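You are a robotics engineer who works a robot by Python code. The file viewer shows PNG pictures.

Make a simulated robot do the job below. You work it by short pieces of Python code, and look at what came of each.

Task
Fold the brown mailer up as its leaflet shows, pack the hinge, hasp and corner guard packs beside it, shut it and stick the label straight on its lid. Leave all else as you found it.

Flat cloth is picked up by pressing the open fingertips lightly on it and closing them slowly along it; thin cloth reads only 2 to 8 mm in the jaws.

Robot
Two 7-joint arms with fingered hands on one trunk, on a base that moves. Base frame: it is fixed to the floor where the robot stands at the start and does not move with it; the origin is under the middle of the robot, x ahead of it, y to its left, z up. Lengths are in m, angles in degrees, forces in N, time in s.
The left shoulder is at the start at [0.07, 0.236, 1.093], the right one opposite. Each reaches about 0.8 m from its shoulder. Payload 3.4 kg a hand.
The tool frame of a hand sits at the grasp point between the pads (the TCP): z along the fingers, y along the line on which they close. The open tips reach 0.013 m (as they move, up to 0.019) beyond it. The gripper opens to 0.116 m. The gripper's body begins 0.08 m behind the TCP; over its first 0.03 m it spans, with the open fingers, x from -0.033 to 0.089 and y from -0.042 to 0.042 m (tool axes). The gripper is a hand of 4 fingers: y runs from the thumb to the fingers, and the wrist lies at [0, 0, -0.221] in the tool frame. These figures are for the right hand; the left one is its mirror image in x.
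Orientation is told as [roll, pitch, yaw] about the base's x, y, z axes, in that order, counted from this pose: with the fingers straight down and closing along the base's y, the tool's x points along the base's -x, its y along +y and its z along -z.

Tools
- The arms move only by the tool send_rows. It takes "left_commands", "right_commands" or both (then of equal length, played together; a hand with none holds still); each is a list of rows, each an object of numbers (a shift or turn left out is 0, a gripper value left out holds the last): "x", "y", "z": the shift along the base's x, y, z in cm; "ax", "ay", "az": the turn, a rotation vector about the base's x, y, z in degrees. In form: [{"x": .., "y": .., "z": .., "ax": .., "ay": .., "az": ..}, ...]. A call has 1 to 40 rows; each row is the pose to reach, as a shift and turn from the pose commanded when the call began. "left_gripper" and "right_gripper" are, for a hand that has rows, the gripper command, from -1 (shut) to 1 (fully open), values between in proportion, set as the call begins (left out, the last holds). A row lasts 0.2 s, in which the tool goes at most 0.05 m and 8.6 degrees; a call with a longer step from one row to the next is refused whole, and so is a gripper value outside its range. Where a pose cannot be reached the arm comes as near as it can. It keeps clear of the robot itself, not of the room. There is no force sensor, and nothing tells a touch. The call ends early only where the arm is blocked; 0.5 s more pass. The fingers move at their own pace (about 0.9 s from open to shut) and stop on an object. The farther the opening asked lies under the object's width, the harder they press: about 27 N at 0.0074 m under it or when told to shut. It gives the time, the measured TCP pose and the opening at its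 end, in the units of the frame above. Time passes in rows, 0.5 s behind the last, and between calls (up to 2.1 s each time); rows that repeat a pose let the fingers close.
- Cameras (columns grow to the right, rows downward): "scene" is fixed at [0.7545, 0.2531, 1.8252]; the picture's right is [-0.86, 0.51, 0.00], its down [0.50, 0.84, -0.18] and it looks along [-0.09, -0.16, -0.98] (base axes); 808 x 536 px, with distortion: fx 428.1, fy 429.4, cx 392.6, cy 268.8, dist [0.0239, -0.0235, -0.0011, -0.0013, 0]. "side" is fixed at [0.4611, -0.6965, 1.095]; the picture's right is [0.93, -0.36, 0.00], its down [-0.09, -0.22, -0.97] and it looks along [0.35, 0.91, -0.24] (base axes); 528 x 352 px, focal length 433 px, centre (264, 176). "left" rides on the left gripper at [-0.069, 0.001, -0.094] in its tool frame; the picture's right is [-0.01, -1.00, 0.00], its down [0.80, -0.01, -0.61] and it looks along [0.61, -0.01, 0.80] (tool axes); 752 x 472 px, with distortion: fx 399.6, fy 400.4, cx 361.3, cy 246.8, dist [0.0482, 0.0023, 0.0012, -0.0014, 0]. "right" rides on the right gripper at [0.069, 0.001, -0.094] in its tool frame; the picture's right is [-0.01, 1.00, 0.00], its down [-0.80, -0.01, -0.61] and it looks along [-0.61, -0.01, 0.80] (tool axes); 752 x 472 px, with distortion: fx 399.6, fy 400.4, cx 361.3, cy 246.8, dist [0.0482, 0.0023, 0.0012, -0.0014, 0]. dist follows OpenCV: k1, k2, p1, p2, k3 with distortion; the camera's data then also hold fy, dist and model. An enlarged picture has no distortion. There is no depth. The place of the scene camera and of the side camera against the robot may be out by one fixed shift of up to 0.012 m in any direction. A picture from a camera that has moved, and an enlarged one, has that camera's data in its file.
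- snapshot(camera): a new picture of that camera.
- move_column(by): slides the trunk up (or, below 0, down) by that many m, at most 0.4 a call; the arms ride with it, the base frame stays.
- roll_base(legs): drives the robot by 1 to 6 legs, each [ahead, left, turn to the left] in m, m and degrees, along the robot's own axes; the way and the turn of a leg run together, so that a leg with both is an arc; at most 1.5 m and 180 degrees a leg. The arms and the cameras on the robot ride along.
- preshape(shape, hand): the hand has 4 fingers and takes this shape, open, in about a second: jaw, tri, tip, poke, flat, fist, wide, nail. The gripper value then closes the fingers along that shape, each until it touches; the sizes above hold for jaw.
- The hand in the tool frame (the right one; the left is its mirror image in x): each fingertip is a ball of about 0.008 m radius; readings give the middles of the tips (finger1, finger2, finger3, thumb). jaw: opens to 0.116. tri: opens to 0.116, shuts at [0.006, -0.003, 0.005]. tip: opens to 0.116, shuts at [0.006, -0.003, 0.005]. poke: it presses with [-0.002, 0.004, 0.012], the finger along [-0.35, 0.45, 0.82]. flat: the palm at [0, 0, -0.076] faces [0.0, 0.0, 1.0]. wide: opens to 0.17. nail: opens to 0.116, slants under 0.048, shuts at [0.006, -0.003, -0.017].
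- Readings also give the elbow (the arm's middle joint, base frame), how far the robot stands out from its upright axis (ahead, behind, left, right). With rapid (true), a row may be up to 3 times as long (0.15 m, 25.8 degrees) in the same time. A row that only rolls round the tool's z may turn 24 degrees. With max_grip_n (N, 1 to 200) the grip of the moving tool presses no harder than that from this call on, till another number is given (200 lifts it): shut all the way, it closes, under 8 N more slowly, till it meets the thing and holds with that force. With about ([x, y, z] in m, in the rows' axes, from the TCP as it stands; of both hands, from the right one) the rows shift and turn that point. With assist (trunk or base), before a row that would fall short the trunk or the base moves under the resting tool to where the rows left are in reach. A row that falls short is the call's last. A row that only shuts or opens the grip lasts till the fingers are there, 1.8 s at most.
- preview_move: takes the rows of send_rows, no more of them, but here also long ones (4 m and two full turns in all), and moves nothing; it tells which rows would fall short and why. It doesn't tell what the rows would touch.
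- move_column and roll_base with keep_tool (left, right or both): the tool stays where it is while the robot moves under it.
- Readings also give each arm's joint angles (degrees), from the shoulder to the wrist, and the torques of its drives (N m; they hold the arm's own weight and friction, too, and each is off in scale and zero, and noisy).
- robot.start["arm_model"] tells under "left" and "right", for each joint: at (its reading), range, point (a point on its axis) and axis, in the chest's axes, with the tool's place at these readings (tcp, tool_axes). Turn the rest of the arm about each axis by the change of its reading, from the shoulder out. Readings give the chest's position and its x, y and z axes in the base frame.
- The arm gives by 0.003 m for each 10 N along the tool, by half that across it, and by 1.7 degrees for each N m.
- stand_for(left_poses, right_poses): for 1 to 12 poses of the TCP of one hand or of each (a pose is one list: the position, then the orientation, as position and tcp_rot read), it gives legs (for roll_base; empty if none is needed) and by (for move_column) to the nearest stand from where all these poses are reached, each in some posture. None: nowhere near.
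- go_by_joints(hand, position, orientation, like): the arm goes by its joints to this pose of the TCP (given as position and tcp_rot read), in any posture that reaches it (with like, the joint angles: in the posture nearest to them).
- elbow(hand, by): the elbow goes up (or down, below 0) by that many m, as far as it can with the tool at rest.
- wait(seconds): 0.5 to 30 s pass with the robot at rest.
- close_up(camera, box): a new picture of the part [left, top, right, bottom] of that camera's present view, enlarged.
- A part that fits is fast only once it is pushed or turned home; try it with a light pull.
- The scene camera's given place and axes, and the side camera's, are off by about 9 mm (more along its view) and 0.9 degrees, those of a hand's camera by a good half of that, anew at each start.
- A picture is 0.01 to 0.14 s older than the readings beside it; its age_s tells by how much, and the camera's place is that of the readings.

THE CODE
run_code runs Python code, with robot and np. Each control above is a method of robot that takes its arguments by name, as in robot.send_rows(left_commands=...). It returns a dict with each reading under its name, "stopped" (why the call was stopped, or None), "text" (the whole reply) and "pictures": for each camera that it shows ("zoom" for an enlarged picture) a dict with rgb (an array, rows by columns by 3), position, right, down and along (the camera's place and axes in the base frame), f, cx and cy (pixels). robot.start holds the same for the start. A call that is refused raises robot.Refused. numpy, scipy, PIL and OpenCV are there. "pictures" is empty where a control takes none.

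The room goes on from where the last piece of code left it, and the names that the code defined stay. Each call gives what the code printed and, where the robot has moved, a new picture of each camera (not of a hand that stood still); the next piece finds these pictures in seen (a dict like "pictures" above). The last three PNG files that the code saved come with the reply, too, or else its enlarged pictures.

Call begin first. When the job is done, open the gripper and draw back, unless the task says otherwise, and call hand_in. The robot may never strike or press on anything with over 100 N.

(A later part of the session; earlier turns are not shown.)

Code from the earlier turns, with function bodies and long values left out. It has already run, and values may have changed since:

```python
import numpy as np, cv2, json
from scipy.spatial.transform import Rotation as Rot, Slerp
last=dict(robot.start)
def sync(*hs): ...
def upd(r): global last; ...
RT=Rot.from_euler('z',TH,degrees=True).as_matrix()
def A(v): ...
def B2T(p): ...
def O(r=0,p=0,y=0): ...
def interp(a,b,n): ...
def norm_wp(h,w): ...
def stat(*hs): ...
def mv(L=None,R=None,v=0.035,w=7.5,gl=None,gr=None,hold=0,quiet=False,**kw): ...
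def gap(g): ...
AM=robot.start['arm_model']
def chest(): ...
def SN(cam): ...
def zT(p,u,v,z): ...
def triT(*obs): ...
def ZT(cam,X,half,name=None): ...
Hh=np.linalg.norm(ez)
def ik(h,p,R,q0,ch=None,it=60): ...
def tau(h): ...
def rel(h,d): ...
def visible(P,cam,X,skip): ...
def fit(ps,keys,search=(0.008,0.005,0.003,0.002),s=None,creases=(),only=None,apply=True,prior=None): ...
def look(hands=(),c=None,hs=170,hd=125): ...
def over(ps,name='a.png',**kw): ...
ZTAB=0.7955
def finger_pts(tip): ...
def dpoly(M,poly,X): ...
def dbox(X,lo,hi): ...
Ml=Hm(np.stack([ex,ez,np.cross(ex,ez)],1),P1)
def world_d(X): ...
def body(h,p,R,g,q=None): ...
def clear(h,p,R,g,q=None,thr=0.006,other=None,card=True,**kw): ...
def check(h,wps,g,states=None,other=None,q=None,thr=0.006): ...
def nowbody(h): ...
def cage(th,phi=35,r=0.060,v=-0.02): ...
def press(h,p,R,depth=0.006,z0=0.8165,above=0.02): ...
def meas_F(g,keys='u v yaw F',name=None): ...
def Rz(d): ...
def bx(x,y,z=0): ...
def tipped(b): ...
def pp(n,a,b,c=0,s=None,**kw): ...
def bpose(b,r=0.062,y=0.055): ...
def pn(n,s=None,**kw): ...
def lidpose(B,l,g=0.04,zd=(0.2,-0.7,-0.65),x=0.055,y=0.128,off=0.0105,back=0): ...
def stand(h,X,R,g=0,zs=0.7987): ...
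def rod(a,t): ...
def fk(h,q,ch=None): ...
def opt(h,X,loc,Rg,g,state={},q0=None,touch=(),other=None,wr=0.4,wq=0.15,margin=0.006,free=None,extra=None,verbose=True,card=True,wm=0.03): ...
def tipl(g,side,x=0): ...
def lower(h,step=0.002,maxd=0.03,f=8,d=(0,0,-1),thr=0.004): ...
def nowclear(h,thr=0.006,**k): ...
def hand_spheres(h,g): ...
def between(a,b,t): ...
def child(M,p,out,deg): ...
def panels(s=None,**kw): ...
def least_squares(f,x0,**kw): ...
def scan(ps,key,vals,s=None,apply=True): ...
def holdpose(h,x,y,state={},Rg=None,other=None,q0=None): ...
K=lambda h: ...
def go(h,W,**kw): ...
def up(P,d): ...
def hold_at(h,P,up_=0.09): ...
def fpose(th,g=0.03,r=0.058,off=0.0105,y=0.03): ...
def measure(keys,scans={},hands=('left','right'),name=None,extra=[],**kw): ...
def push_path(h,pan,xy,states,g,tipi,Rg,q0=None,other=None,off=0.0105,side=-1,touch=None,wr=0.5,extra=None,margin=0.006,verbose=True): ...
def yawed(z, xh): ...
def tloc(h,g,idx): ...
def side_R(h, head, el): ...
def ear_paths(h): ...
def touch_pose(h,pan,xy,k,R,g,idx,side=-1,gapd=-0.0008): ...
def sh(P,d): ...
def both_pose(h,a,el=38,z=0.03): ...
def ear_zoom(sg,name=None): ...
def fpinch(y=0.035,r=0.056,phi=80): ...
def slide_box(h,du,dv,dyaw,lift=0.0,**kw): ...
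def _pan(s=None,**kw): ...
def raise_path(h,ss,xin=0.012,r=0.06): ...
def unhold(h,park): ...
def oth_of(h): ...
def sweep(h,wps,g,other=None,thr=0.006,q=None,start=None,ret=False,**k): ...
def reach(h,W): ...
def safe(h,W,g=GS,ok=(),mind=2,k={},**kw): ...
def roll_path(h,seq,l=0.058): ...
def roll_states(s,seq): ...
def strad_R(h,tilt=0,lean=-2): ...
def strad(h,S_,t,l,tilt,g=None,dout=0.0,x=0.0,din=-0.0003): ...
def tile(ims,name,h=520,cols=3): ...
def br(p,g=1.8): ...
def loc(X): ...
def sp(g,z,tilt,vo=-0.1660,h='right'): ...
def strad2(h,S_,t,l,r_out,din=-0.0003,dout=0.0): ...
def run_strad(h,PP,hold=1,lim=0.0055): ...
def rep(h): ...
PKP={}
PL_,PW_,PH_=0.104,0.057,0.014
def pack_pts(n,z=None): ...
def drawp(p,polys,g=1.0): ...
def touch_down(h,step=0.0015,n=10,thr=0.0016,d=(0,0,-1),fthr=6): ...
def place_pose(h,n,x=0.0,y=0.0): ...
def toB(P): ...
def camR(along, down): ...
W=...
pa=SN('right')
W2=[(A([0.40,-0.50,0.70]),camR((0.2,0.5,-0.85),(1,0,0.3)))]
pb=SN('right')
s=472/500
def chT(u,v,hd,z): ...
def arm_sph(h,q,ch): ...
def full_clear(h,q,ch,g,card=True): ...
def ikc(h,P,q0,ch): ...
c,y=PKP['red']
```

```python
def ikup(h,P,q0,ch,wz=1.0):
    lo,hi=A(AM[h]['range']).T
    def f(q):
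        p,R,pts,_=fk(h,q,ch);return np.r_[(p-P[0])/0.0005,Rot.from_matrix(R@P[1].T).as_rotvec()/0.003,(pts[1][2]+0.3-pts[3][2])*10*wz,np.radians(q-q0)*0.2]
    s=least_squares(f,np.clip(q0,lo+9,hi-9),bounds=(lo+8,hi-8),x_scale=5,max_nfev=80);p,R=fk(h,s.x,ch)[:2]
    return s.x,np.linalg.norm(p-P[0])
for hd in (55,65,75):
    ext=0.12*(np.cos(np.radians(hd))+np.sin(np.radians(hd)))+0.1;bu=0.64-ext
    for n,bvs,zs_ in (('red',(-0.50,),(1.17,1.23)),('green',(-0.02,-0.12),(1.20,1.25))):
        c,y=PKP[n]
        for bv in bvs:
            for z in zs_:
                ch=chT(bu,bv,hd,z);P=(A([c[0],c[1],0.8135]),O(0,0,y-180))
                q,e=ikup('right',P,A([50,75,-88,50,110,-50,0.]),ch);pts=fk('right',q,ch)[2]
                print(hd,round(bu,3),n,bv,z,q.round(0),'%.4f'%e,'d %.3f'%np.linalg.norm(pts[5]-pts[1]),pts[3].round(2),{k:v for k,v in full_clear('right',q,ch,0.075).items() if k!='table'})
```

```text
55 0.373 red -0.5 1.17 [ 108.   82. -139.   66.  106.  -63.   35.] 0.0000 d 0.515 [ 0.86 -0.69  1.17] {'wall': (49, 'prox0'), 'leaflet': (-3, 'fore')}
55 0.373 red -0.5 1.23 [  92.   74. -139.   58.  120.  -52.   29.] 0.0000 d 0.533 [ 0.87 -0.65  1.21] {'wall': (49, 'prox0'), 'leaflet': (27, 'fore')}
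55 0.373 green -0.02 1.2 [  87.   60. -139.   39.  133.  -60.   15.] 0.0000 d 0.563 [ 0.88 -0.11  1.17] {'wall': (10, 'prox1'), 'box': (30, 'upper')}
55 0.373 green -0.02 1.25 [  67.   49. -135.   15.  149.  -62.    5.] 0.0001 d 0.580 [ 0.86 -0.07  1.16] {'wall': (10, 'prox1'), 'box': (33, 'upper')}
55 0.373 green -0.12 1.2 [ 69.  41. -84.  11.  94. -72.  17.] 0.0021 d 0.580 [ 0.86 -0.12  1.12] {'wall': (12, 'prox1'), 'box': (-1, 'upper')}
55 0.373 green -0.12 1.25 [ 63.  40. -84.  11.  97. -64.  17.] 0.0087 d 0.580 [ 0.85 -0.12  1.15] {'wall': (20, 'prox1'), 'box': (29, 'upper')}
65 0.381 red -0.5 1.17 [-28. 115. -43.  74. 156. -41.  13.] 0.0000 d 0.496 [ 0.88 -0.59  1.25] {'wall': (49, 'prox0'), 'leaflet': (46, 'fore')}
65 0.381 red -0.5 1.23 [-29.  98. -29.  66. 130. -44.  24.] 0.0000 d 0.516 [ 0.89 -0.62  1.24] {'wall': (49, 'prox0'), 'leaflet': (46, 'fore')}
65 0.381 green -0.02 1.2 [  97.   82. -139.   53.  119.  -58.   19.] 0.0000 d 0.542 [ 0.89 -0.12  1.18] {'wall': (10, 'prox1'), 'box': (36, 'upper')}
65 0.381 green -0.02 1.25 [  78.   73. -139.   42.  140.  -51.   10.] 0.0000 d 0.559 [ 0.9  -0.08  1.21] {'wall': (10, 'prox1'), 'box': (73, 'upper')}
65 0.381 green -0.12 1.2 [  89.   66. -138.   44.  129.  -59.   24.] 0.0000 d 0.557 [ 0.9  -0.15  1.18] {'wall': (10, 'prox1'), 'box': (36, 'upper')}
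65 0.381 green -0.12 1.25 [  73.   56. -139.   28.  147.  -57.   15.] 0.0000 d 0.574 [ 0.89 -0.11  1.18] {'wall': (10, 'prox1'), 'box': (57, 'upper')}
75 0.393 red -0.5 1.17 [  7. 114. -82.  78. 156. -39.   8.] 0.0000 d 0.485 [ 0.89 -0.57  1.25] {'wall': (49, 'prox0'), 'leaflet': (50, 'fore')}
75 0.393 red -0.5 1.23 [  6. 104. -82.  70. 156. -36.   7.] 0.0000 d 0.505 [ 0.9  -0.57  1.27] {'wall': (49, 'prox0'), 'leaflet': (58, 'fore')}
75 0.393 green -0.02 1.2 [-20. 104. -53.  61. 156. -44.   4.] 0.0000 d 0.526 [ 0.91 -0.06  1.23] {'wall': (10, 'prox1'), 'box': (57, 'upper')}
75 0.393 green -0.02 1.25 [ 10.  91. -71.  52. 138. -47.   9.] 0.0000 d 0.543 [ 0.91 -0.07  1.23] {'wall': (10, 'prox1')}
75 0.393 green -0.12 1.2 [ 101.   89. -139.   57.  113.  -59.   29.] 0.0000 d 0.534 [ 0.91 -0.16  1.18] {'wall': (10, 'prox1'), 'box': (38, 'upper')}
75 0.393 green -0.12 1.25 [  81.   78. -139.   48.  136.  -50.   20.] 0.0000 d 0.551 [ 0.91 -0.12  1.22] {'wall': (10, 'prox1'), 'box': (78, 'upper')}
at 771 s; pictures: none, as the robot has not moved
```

```python
def baseT():
    x,y,hd=last['robot x, y, heading'];p=B2T(A([x,y,0]));return A([p[0],p[1],hd-23.0])
def drive_to(u,v,hd=None):
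    b=baseT();d=Rz(-b[2])@A([u-b[0],v-b[1],0]);legs=[]
    if np.linalg.norm(d)>0.002: legs.append([float(d[0]),float(d[1]),0.0])
    if hd is not None and abs(hd-b[2])>0.3: legs.append([0.0,0.0,float(hd-b[2])])
    r=upd(robot.roll_base(legs=legs));sync();print('base',baseT().round(3),r['stopped']);return r
def column_to(z):
    r=upd(robot.move_column(by=float(z-last['chest position'][2])));sync();print('chest',last['chest position'],r['stopped']);return r
print(baseT())
mv(gr=gap(0.075),quiet=True)
column_to(1.42)
drive_to(0.28,-0.40)
drive_to(0.28,-0.40,75)
stat('left','right');print(B2T(A(last['left_elbow'])).round(2),B2T(A(last['right_elbow'])).round(2),last['stands out'])
```

```text
[ 0.2242 -0.0297 -0.1   ]
chest [0.2206, 0.0602, 1.4139] None
base [ 0.279 -0.399 -0.2  ] None
base [ 0.278 -0.398 73.4  ] None
left p [0.1715 0.0091 1.1668] rpy [   0.    -0.2 -106.3] err mm [0. 0. 0.] deg 0.0 gap 0.0402 q [77.2, 68.5, -82.2, 132.2, 83.9, -89.9, -26.1]
right p [ 0.7484 -0.1892  1.1857] rpy [ 0.   0.2 73.3] err mm [0. 0. 0.] deg 0.0 gap 0.0755 q [67.8, 100.1, -71.1, 128.5, 91.1, -85.3, -61.0]
[-0.12 -0.07  1.39] [ 0.79 -0.49  1.43] [0.406, 0.263, 0.544, 0.575]
at 782 s; pictures: scene, right, left, side
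```

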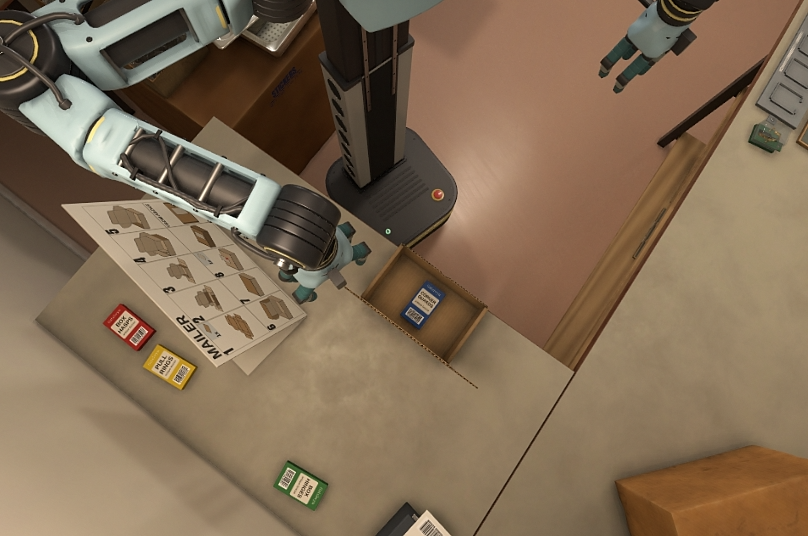

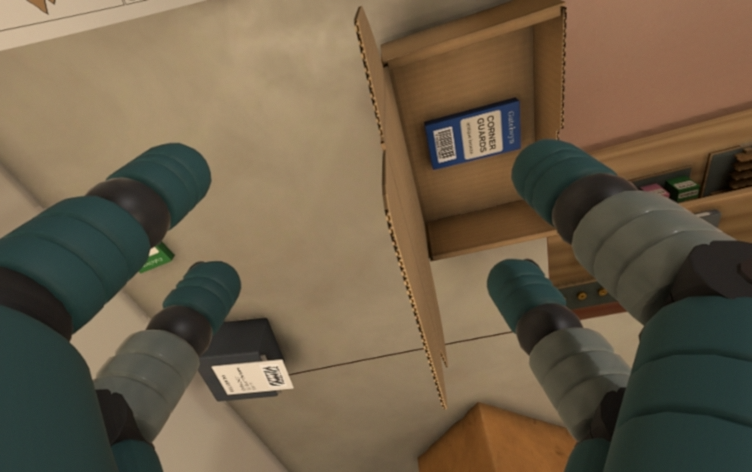

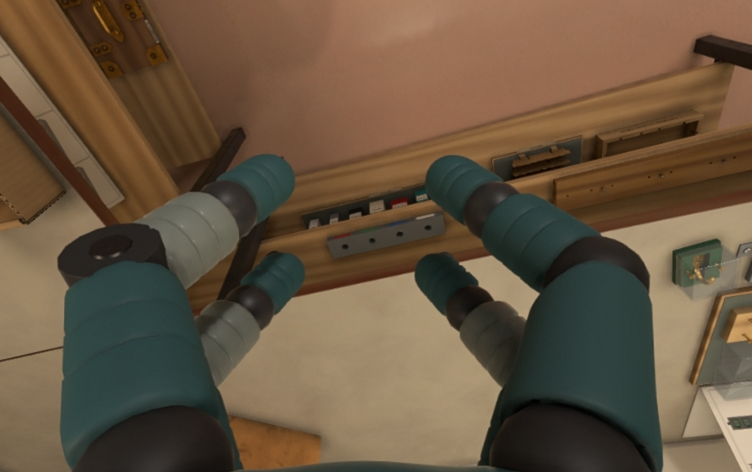

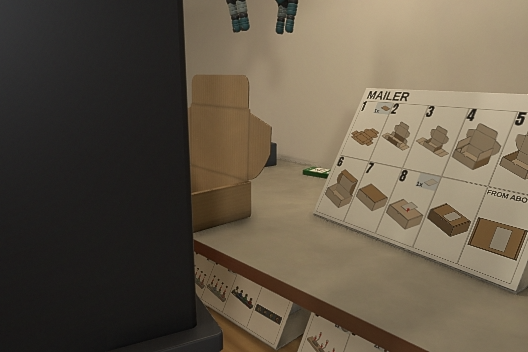

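```python
def base_poly(b=None,hx=0.217,hy=0.217,rc=0.1,z=0.235):
    b=baseT() if b is None else b;P=[]
    for sx,sy,a0 in ((1,1,0),(-1,1,90),(-1,-1,180),(1,-1,270)):
        for a in np.radians(np.linspace(a0,a0+90,5)): P.append([sx*(hx-rc)+rc*np.cos(a),sy*(hy-rc)+rc*np.sin(a),z])
    return A(P)@Rz(b[2]).T+A([b[0],b[1],0])
pr=SN('right');pz=ZT('scene',A([*baseT()[:2],0.2]),110)
tile([drawp(pr,[A([pp(n,a,b) for a,b in panels()[n][1]]) for n in ('F','SR','SL','lid','T')]+[pack_pts('green')]),drawp(pz,[base_poly()],1.6)],'a.png',h=500,cols=2)
print(base_poly(A([0.392,-0.49,75]))[:,0].max())
```

```text
0.6344396360901969
at 782 s; pictures: a.png
```

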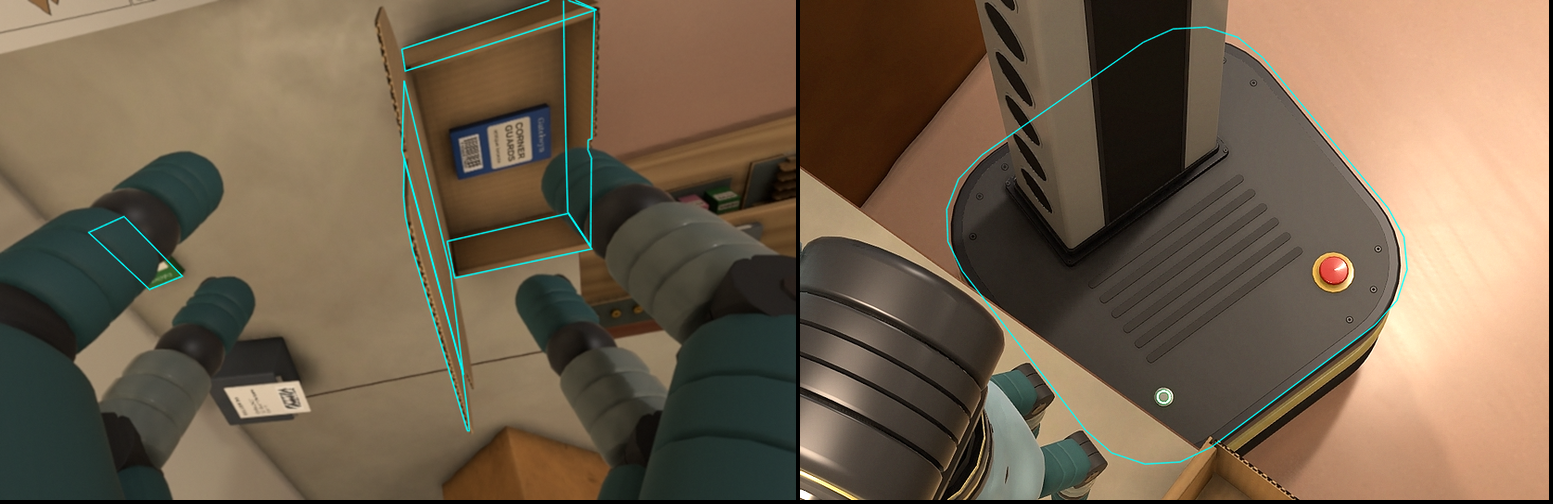

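```python
drive_to(0.33,-0.49,75);drive_to(0.39,-0.49)
def chk2(h,W,g,q=None,n=4,card=True):
    q=A(last[h+'_joint angles'] if q is None else q);prev=fk(h,q)[:2]
    for i,(p,R) in enumerate(W):
        worst={}
        for a in interp(prev,(p,R),n):
            q,e=ik(h,a[0],a[1],q)
            for k,v in full_clear(h,q,None,g,card).items():
                if k not in worst or v<worst[k]: worst[k]=v
        prev=(p,R);print(i,p.round(3),q.round(0).astype(int),'E%.3f'%e if e>0.002 else '','elb',fk(h,q)[2][3].round(2),worst)
    return q
c,y=PKP['red'];Gr=(A([c[0],c[1],0.8135]),O(0,0,y-180))
W=[(A([0.93,-0.30,1.18]),O(0,0,10)),(A([1.05,-0.45,1.16]),O(0,0,-50)),up(Gr,0.33),up(Gr,0.20)]
chk2('right',W,0.075);print(reach('right',W))
```

```text
base [ 0.331 -0.491 74.8  ] None
base [ 0.387 -0.488 75.   ] None
0 [ 0.93 -0.3   1.18] [ 67 107 -74 118  93 -82 -14]  elb [ 0.88 -0.6   1.44] {}
1 [ 1.05 -0.45  1.16] [ 65 123 -85  99 101 -72  10]  elb [ 0.84 -0.66  1.47] {}
2 [ 1.102 -0.555  1.144] [ 66 125 -95  81 108 -69  28]  elb [ 0.84 -0.66  1.47] {'wall': (49, 'prox0')}
3 [ 1.102 -0.555  1.014] [  75  111 -122   70  116  -50   23]  elb [ 0.87 -0.62  1.42] {'wall': (49, 'prox0')}
True
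at 786 s; pictures: scene, right, left, side
```

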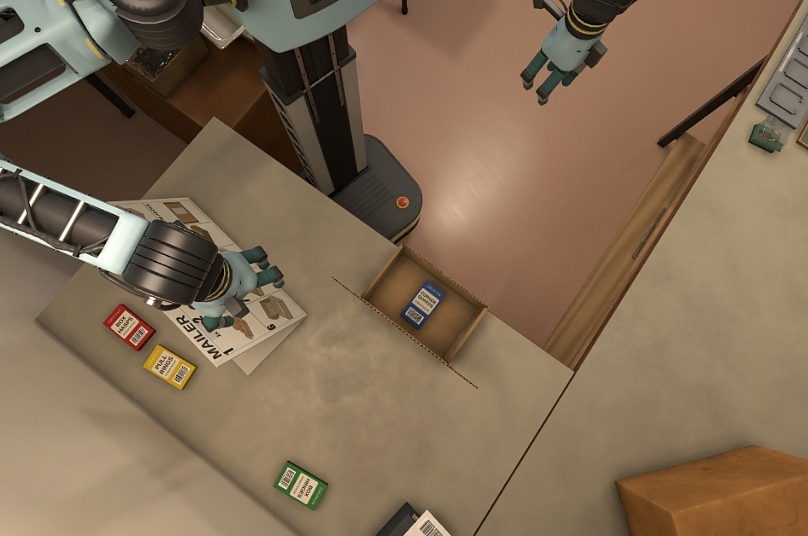

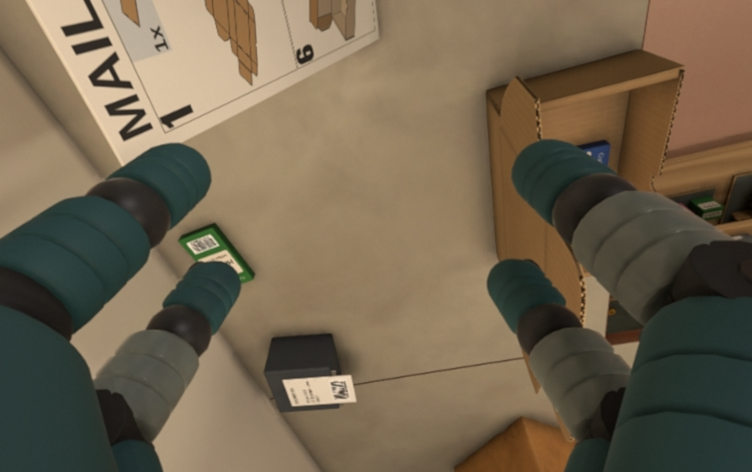

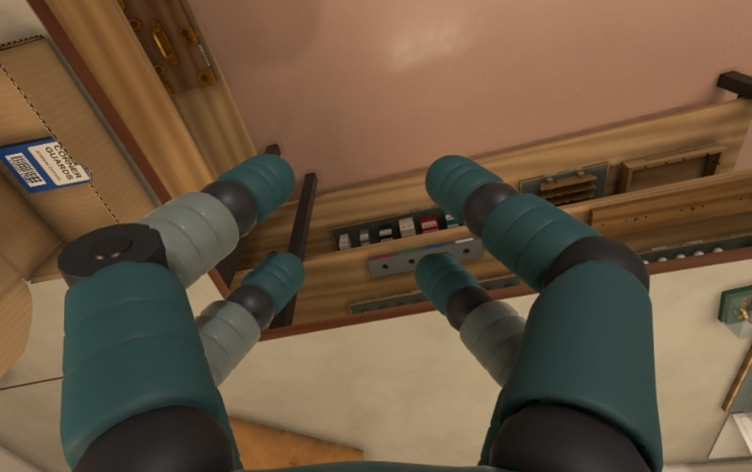

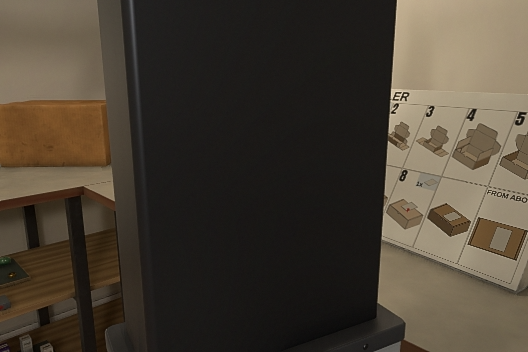

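```python
go('right',W[:3],v=0.03,hold=2)
print(full_clear('right',A(last['right_joint angles']),None,0.075),B2T(A(last['right_elbow'])).round(2))
pr=SN('right')
LFp=A([(Ml@A([a,b,0,1]))[:3] for a,b in ((0,0),(0.42,0),(0.42,Hh),(0,Hh))]);print(LFp.round(3))
tile([drawp(pr,[pack_pts('red'),pack_pts('yellow'),A([[1.22,-0.75,ZTAB],[1.22,-0.3,ZTAB]]),LFp[2:]],1.3)],'a.png',h=700)
```

```text
right p [ 1.1053 -0.5556  1.143 ] rpy [  0.1  -0.2 -90.4] err mm [ 3.3 -0.6 -0.5] deg 0.3 gap 0.0757 q [65.9, 125.0, -94.9, 81.5, 108.1, -68.1, 27.9]
{'wall': (47, 'prox0')} [ 0.84 -0.66  1.47]
[[ 0.841 -0.244  0.795]
 [ 0.787 -0.661  0.795]
 [ 0.93  -0.679  1.06 ]
 [ 0.984 -0.263  1.06 ]]
at 792 s; pictures: scene, right, side, a.png
```

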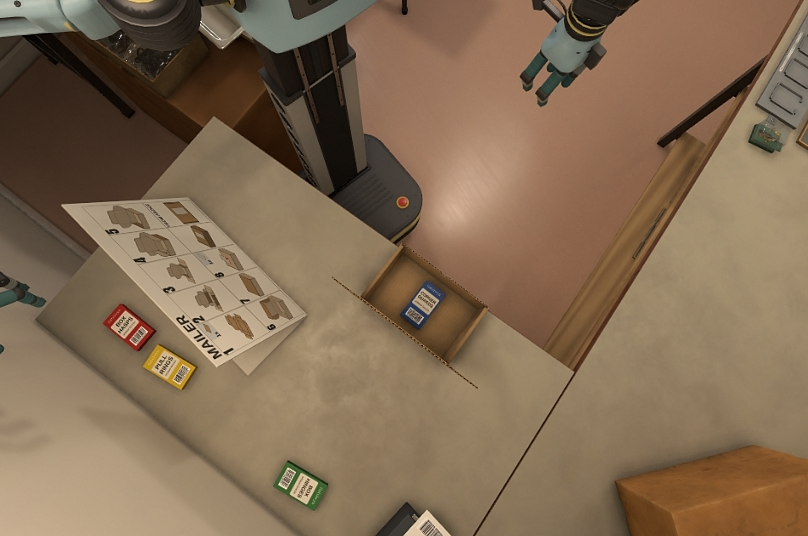

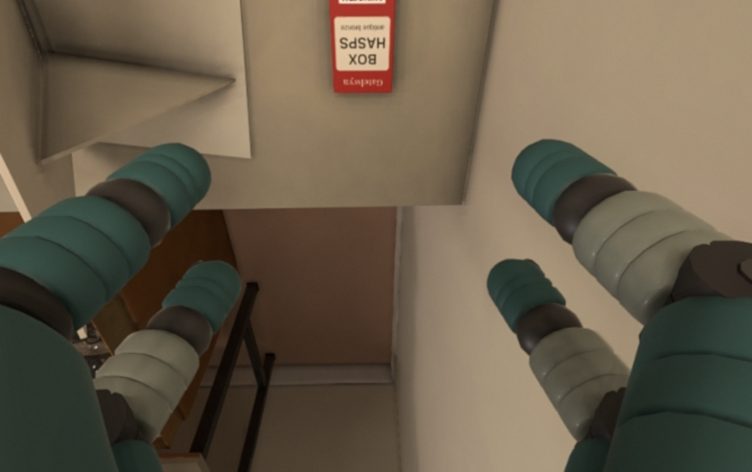

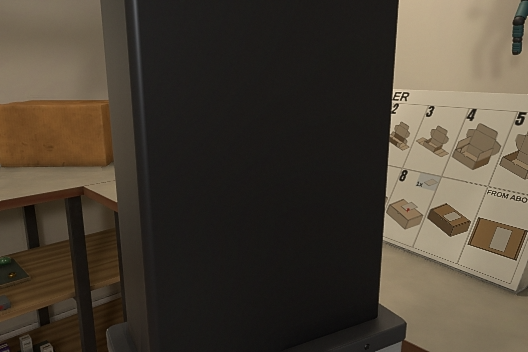

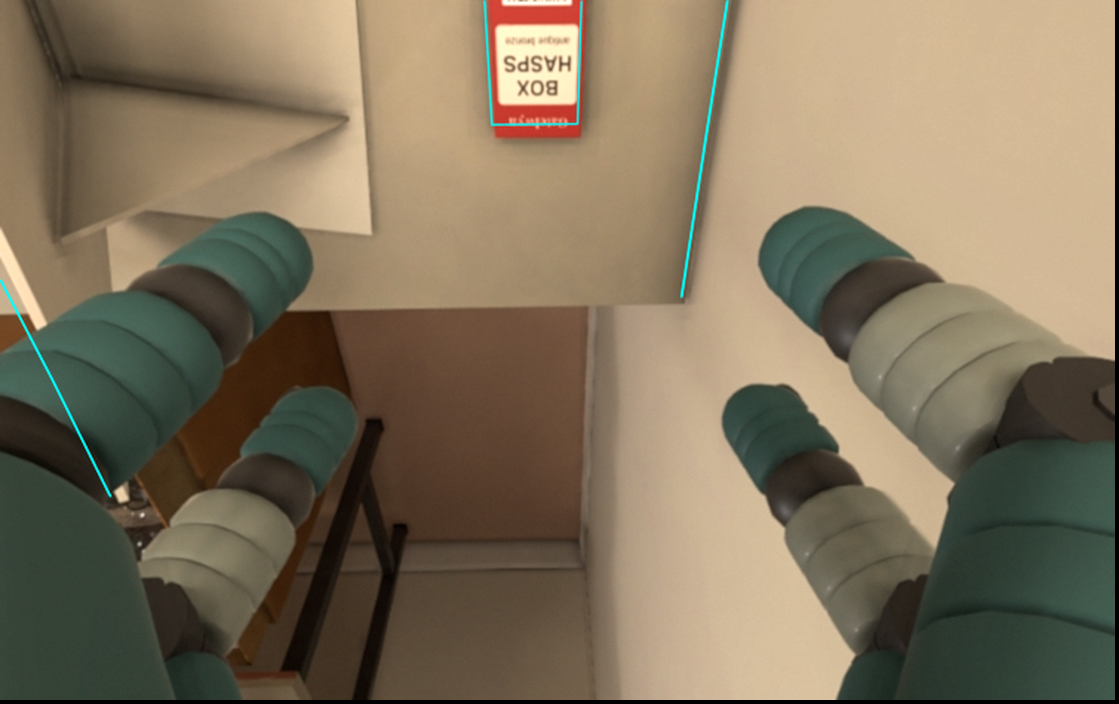

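```python
go('right',[up(Gr,0.20)],v=0.025,hold=1)
def lowered(dz,g=0.075):
    c_,C_=chest();return full_clear('right',A(last['right_joint angles']),(c_+A([0,0,dz]),C_),g)
print(B2T(A(last['right_elbow'])).round(2),lowered(0),lowered(-0.2))
r=upd(robot.elbow(hand='right',by=0.04));print(r['stopped']);stat('right')
print(B2T(A(last['right_elbow'])).round(2),lowered(0),lowered(-0.2))
```

```text
right p [ 1.1048 -0.5532  1.0118] rpy [  0.1  -0.2 -90.4] err mm [ 2.8  1.8 -1.7] deg 0.3 gap 0.0757 q [74.3, 111.3, -121.3, 70.4, 115.5, -49.9, 23.6]
[ 0.87 -0.62  1.42] {'wall': (46, 'prox0')} {'table': (-2, 'nail2'), 'wall': (46, 'prox0'), 'leaflet': (32, 'fore')}
None
right p [ 1.1043 -0.5538  1.0124] rpy [  0.1  -0.2 -90.4] err mm [ 2.3  1.2 -1.1] deg 0.3 gap 0.0757 q [27.8, 105.7, -97.6, 70.4, 146.2, -39.2, 10.5]
[ 0.89 -0.58  1.46] {'wall': (47, 'prox0')} {'table': (-2, 'nail3'), 'wall': (47, 'prox0'), 'leaflet': (51, 'fore')}
at 796 s; pictures: scene, right, side
```

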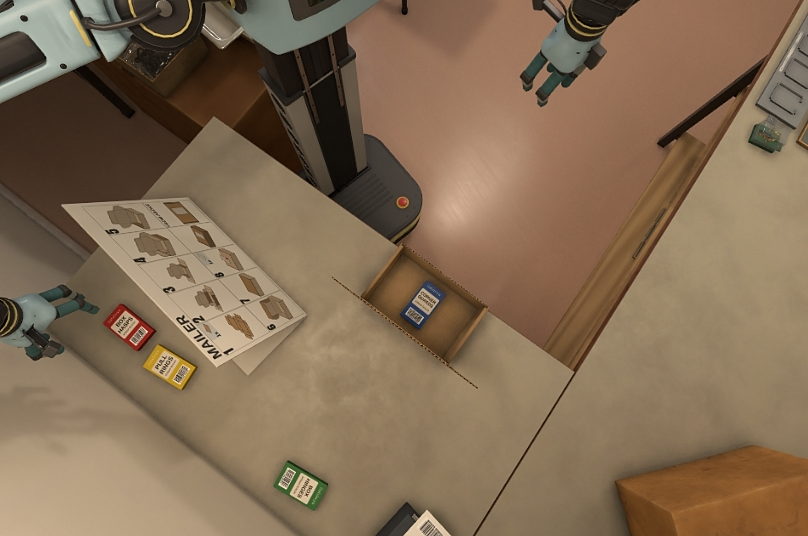

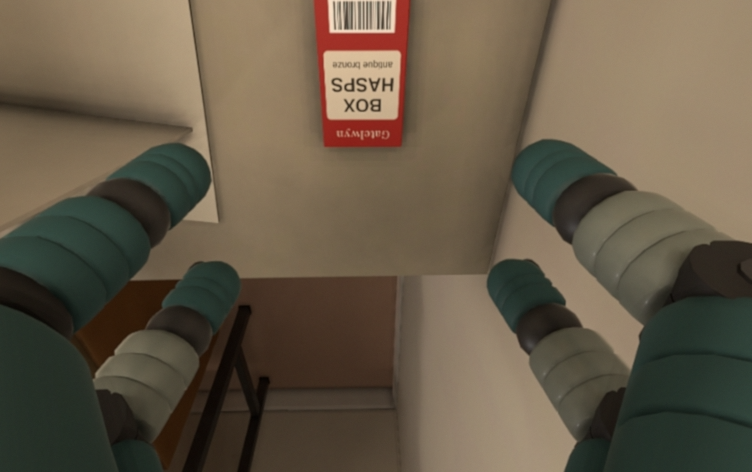

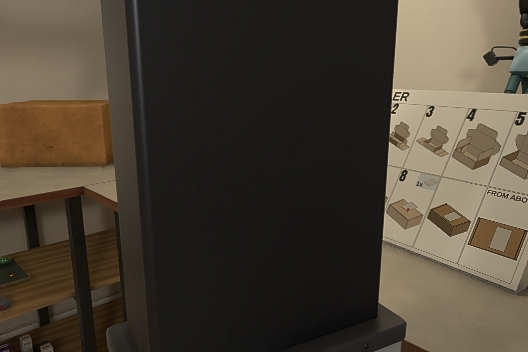

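```python
column_to(last['chest position'][2]-0.14);stat('right');print(lowered(0),lowered(-0.06))
pr=SN('right');tile([drawp(pr,[pack_pts('red')],1.3)],'a.png',h=708)
```

```text
chest [0.5507, -0.294, 1.2789] None
right p [ 1.1028 -0.5557  0.8733] rpy [  0.1  -0.2 -90.4] err mm [0. 0. 0.] deg 0.0 gap 0.0757 q [26.6, 105.1, -97.1, 70.0, 147.3, -38.8, 9.9]
{'table': (59, 'nail2'), 'wall': (46, 'prox0')} {'table': (-1, 'nail2'), 'wall': (46, 'prox0'), 'leaflet': (53, 'fore')}
at 798 s; pictures: scene, right, left, side, a.png
```

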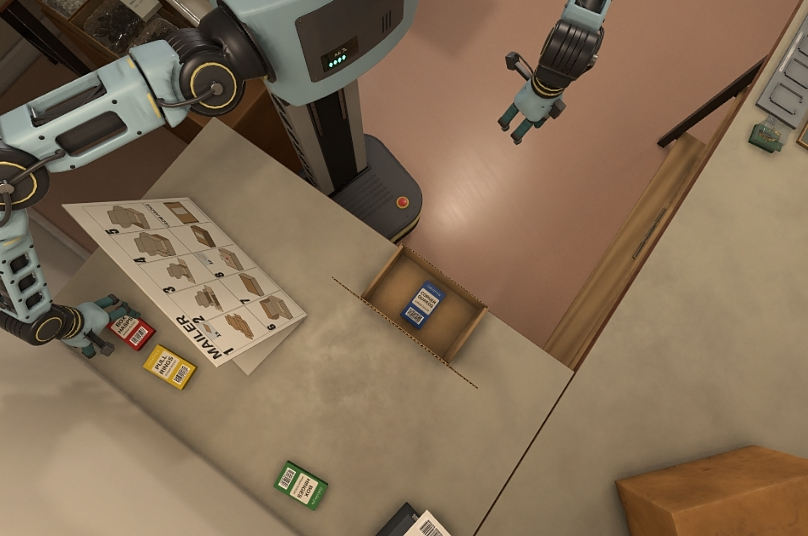

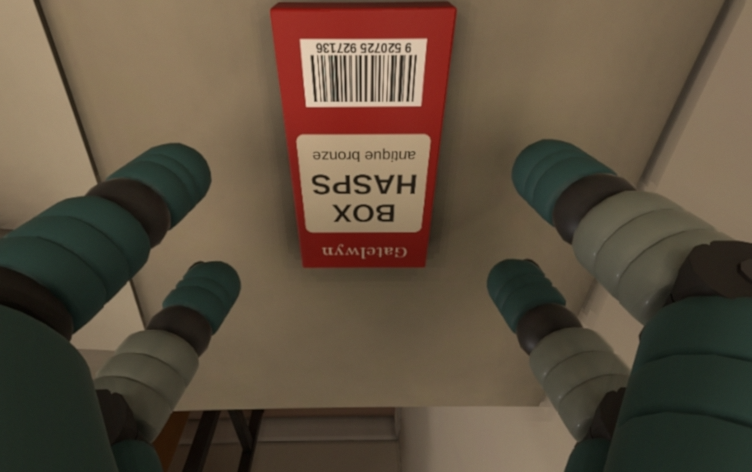

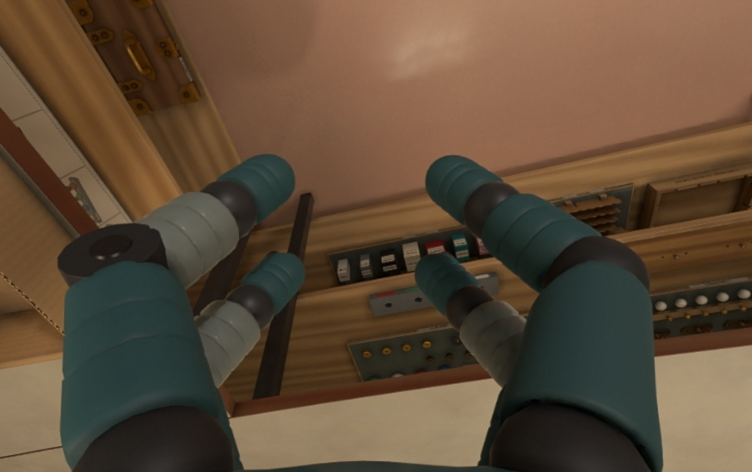

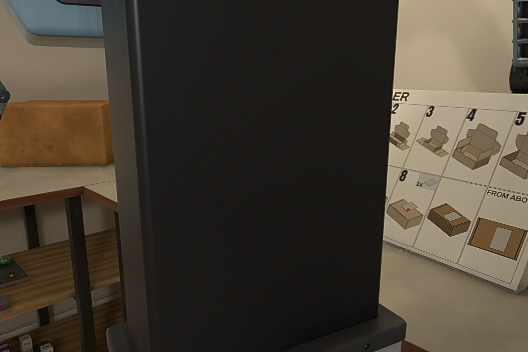

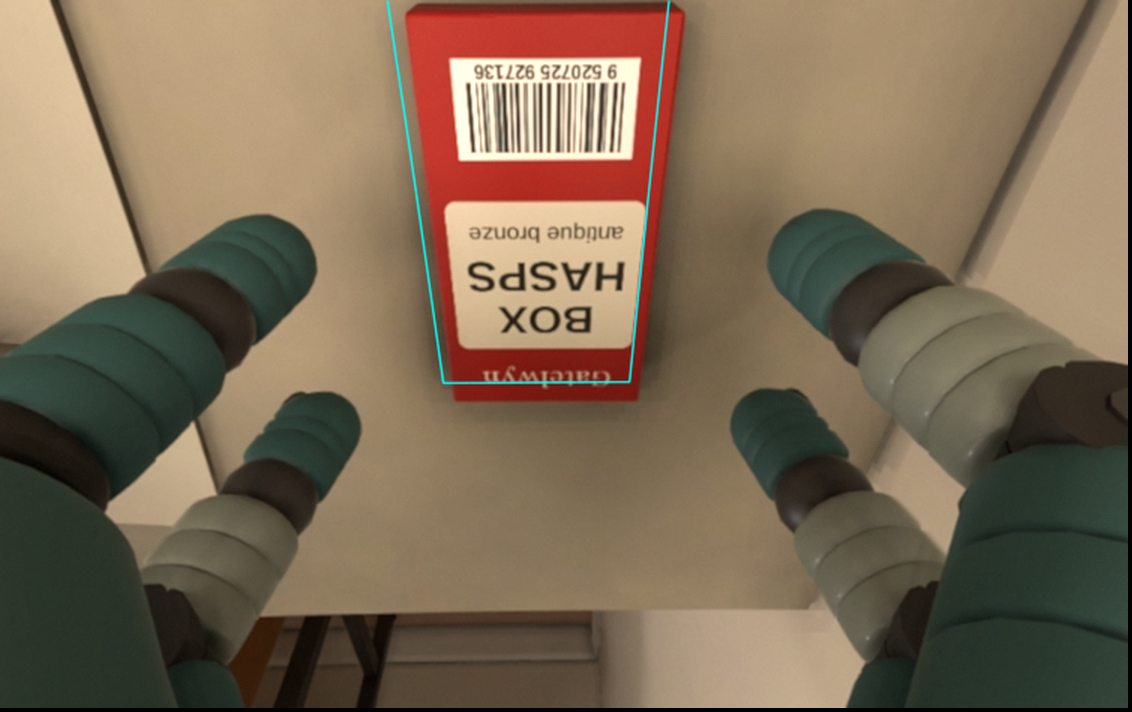

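```python
X=A([zT(pr,a/1.5,b/1.5,ZTAB+PH_) for a,b in ((407,14),(685,13),(638,401),(455,401))]);print(X.round(4),X.mean(0))
c=X.mean(0);e=(X[0]-X[3]+X[1]-X[2]);y=np.degrees(np.arctan2(e[1],e[0]));print(y)
PKP['red']=(c,y);Gr=(A([c[0],c[1],0.8135]),O(0,0,y-180))
go('right',[up(Gr,0.06)],v=0.01,hold=1)
column_to(last['chest position'][2]-0.05);stat('right');print(lowered(0),lowered(-0.01))
t0=tau('right');touch_down('right',n=12);print(lowered(0))
```

```text
[[ 1.0776 -0.5102  0.8095]
 [ 1.1346 -0.5111  0.8095]
 [ 1.1333 -0.6153  0.8095]
 [ 1.0759 -0.6143  0.8095]] [ 1.1054 -0.5627  0.8095]
89.15889466550449
right p [ 1.1059 -0.5626  0.8754] rpy [ -0.3   0.2 -91. ] err mm [0.5 0.1 1.9] deg 0.4 gap 0.0757 q [27.8, 104.8, -99.2, 68.1, 150.1, -40.0, 7.4]
chest [0.551, -0.296, 1.2263] None
right p [ 1.1065 -0.5626  0.8252] rpy [ -0.2   0.2 -91. ] err mm [0. 0. 0.] deg 0.0 gap 0.0757 q [27.2, 105.3, -98.5, 68.6, 149.9, -39.9, 7.5]
{'table': (11, 'nail1'), 'wall': (43, 'prox0'), 'leaflet': (62, 'fore')} {'table': (1, 'nail1'), 'wall': (43, 'prox0'), 'leaflet': (54, 'fore')}
  z 0.8226 lag -1.1 F 2.3
  z 0.8211 lag -1.1 F 0.3
  z 0.8188 lag -1.9 F 0.8
  z 0.8165 lag -2.7 F 0.5
  z 0.8153 lag -2.4 F 0.8
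  z 0.8138 lag -2.4 F 0.1
  z 0.8135 lag -1.2 F 1.7
  z 0.8131 lag -0.1 F 3.1
  z 0.8130 lag 1.3 F 6.2
{'table': (-1, 'nail1'), 'wall': (44, 'prox0'), 'leaflet': (54, 'fore')}
at 805 s; pictures: scene, right, left, side
```

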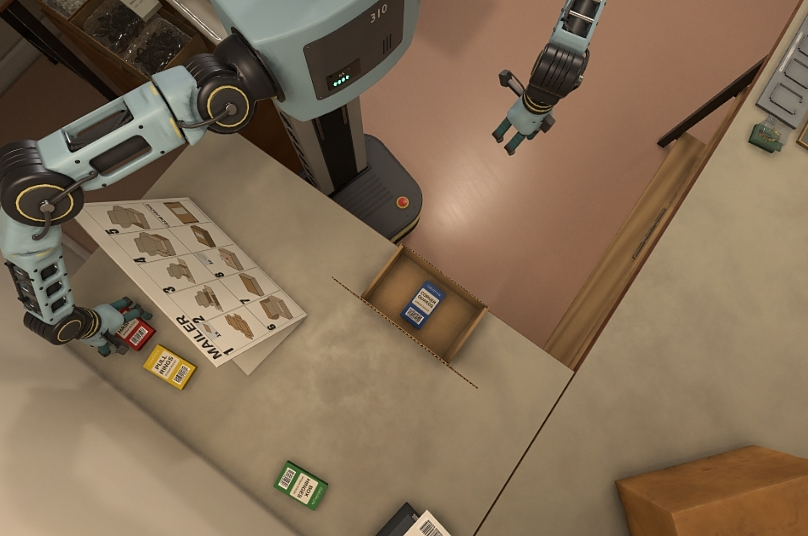

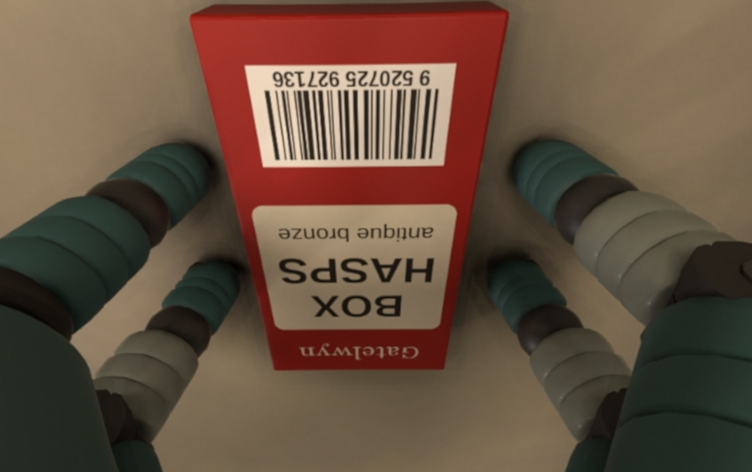

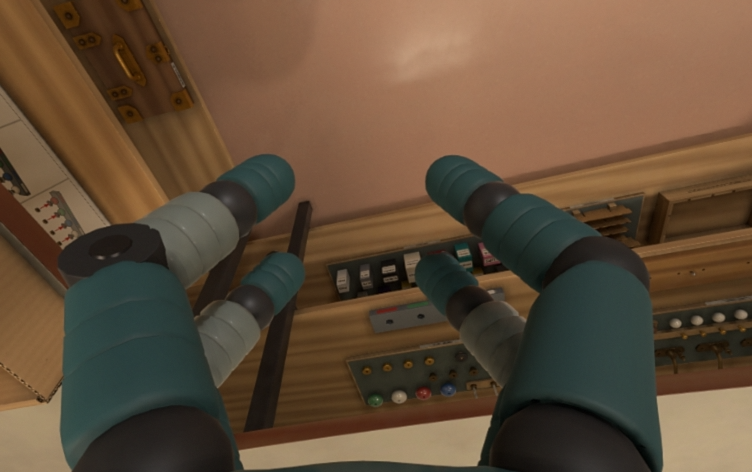

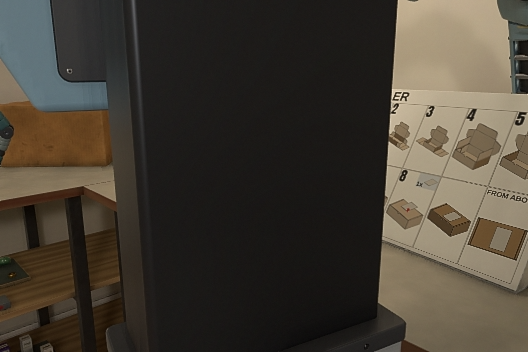

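```python
mv(gr=-1,hold=5,max_grip_n=14,quiet=True);rep('right')
go('right',[rel('right',(0,0,0.022))],v=0.008,hold=1,quiet=True);rep('right')
pa=SN('right')
assert 0.047<last['right_finger_gap']<0.058
column_to(1.42);stat('right')
tile([pa,SN('right')],'a.png',h=500,cols=2)
Pp=place_pose('right',1,x=-0.002)
W=[rel('right',(0,0,0.12)),(A([1.02,-0.45,1.17]),O(0,0,-60)),(A([0.85,-0.30,1.17]),O(0,0,-25)),(A([0.66,-0.15,1.17]),O(0,0,0)),(A([0.655,-0.04,1.16]),Pp[1]),(A([Pp[0][0],Pp[0][1],1.02]),Pp[1])]
chk2('right',W,0.057);print(reach('right',W))
```

```text
gap 0.052 err [-0.9 -0.1  1.4] F [-1.1 -0.   5.1] tips v [-0.5446 -0.5823 -0.5814 -0.5424] z [0.8095 0.8088 0.8084 0.8092]
gap 0.052 err [-0.6  0.3 -2.4] F [-0.2  0.  -1.4] tips v [-0.5441 -0.5818 -0.581  -0.542 ] z [0.8277 0.8269 0.8266 0.8275]
chest [0.5502, -0.2943, 1.4178] None
right p [ 1.1064 -0.5611  1.024 ] rpy [  0.    0.3 -90.9] err mm [0. 0. 0.] deg 0.0 gap 0.052 q [27.2, 106.6, -97.8, 70.0, 149.0, -40.0, 8.2]
Traceback (most recent call last):
  File "code130", line 9, in <module>
    chk2('right',W,0.057);print(reach('right',W))
    ~~~~^^^^^^^^^^^^^^^^^
  File "code125", line 6, in chk2
    for a in interp(prev,(p,R),n):
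             ~~~~~~^^^^^^^^^^^^^^
  File "code6", line 15, in interp
    rvv=Rot.from_matrix(b[1]@a[1].T).as_rotvec()
                        ~~~~^~~~~~~
ValueError: matmul: Input operand 0 does not have enough dimensions (has 0, gufunc core with signature (n?,k),(k,m?)->(n?,m?) requires 1)
at 811 s; pictures: scene, right, left, side, a.png
```

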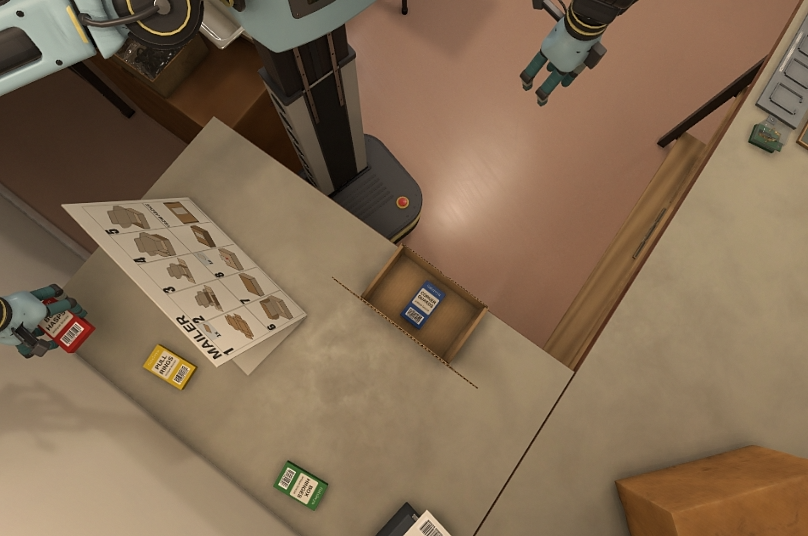

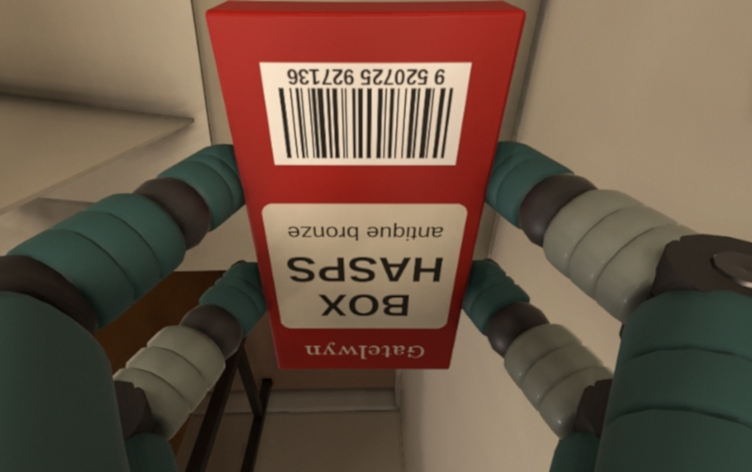

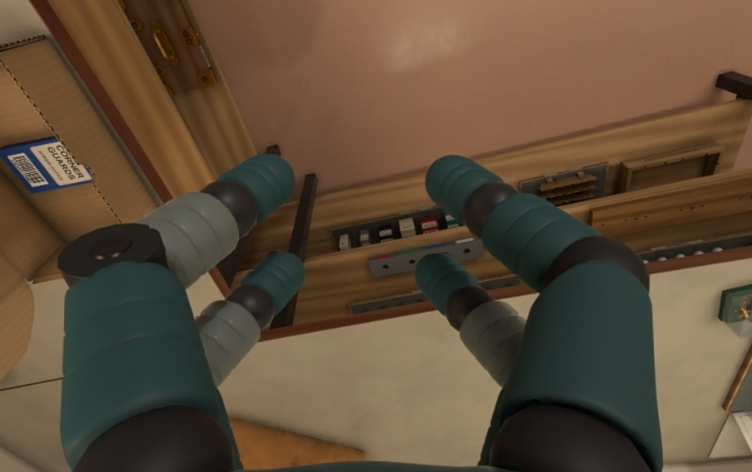

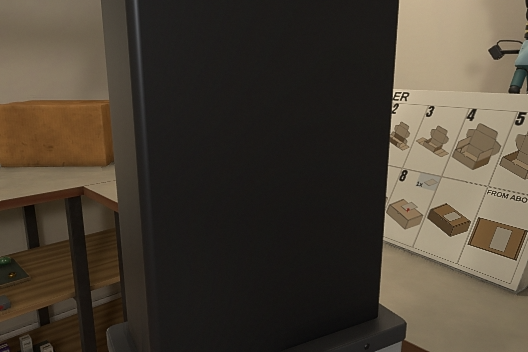

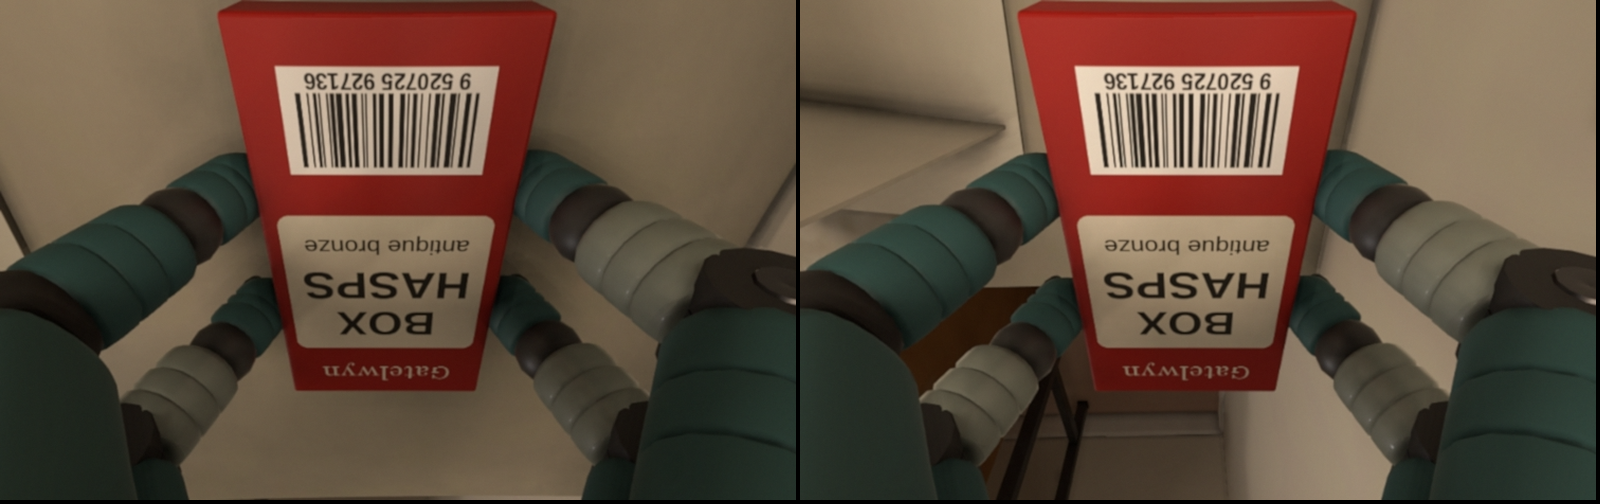

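```python
_chk2=chk2
def chk2(h,W,g,**k): return _chk2(h,norm_wp(h,W),g,**k)
W=[rel('right',(0,0,0.12)),(A([1.02,-0.45,1.17]),O(0,0,-60)),(A([0.85,-0.28,1.17]),O(0,0,-25)),(A([0.66,-0.12,1.17]),O(0,0,0)),(A([0.650,-0.04,1.16]),Pp[1]),(A([Pp[0][0],Pp[0][1],1.04]),Pp[1])]
q=chk2('right',W,0.057);ok=reach('right',W);print(ok)
c_,C_=chest();print(full_clear('right',q,(c_+A([0,0,-0.2]),C_),0.075))
if ok: go('right',W[:5],v=0.025,w=5,hold=1);print(lowered(0))
```

```text
0 [ 1.106 -0.561  1.144] [ 24 125 -86  81 144 -51  13]  elb [ 0.86 -0.6   1.54] {'wall': (47, 'prox0')}
1 [ 1.02 -0.45  1.17] [ 19 136 -69 109 132 -46  10]  elb [ 0.83 -0.58  1.59] {'wall': (67, 'prox1')}
2 [ 0.85 -0.28  1.17] [ -3 135 -25 131 116 -44  30]  elb [ 0.84 -0.5   1.6 ] {}
3 [ 0.66 -0.12  1.17] [-51 147  40 114 114 -56  44]  elb [ 0.82 -0.32  1.55] {'box': (64, 'nail1')}
4 [ 0.65 -0.04  1.16] [-66 147  54  98 108 -63  41] E0.021 elb [ 0.82 -0.3   1.5 ] {}
5 [ 0.662 -0.037  1.04 ] [-66 147  36 103 104 -40  41] E0.069 elb [ 0.83 -0.3   1.49] {'box': (36, 'mid2')}
True
{'table': (58, 'nail2'), 'box': (-9, 'wrist')}
right p [ 0.6484 -0.0398  1.1613] rpy [ 0.  -0.3 -1. ] err mm [-1.6  0.2  1.3] deg 0.3 gap 0.052 q [73.8, 34.7, -75.4, 93.3, 76.6, -95.9, 42.1]
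{}
at 821 s; pictures: scene, right, side
```

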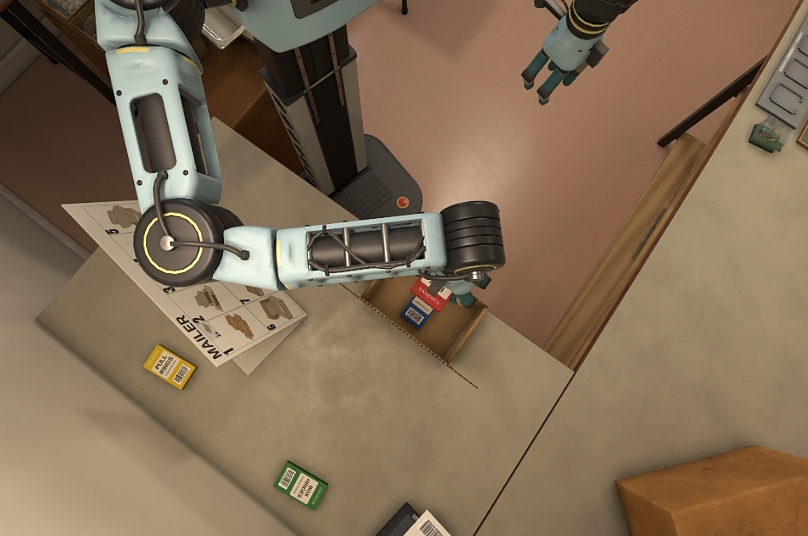

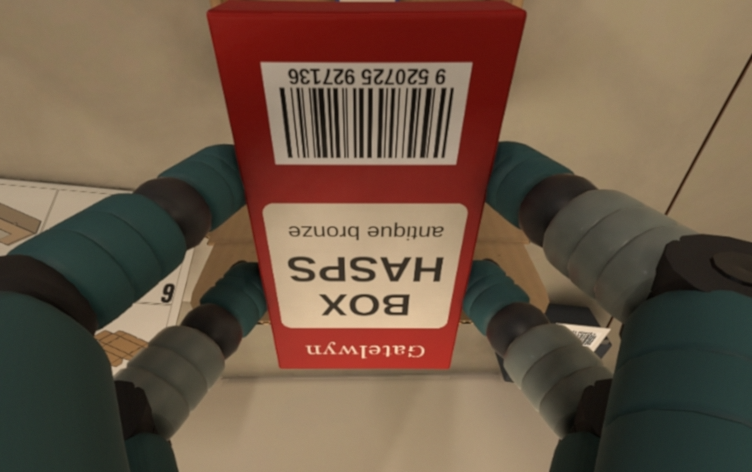

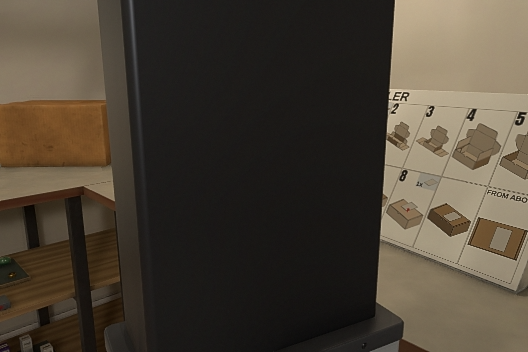

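```python
W=[(A([Pp[0][0]-0.004,Pp[0][1],0.96]),Pp[1])]
q=chk2('right',W,0.057,n=8);assert reach('right',W)
go('right',W,v=0.025,hold=1);print(B2T(A(last['right_elbow'])).round(2),lowered(0),lowered(-0.06),lowered(-0.13))
```

```text
0 [ 0.658 -0.037  0.96 ] [ 58  27 -84  71  65 -73  33]  elb [ 0.79 -0.29  1.28] {'box': (37, 'bump')}
right p [ 0.6564 -0.0374  0.9629] rpy [ 0.1 -0.1 -1. ] err mm [-2.  -0.1  2.9] deg 0.2 gap 0.052 q [57.7, 27.5, -83.7, 73.1, 64.5, -73.4, 33.7]
[ 0.79 -0.3   1.28] {'box': (38, 'bump')} {'box': (35, 'bump')} {'table': (21, 'nail3'), 'box': (-4, 'fore')}
at 823 s; pictures: scene, right, side
```

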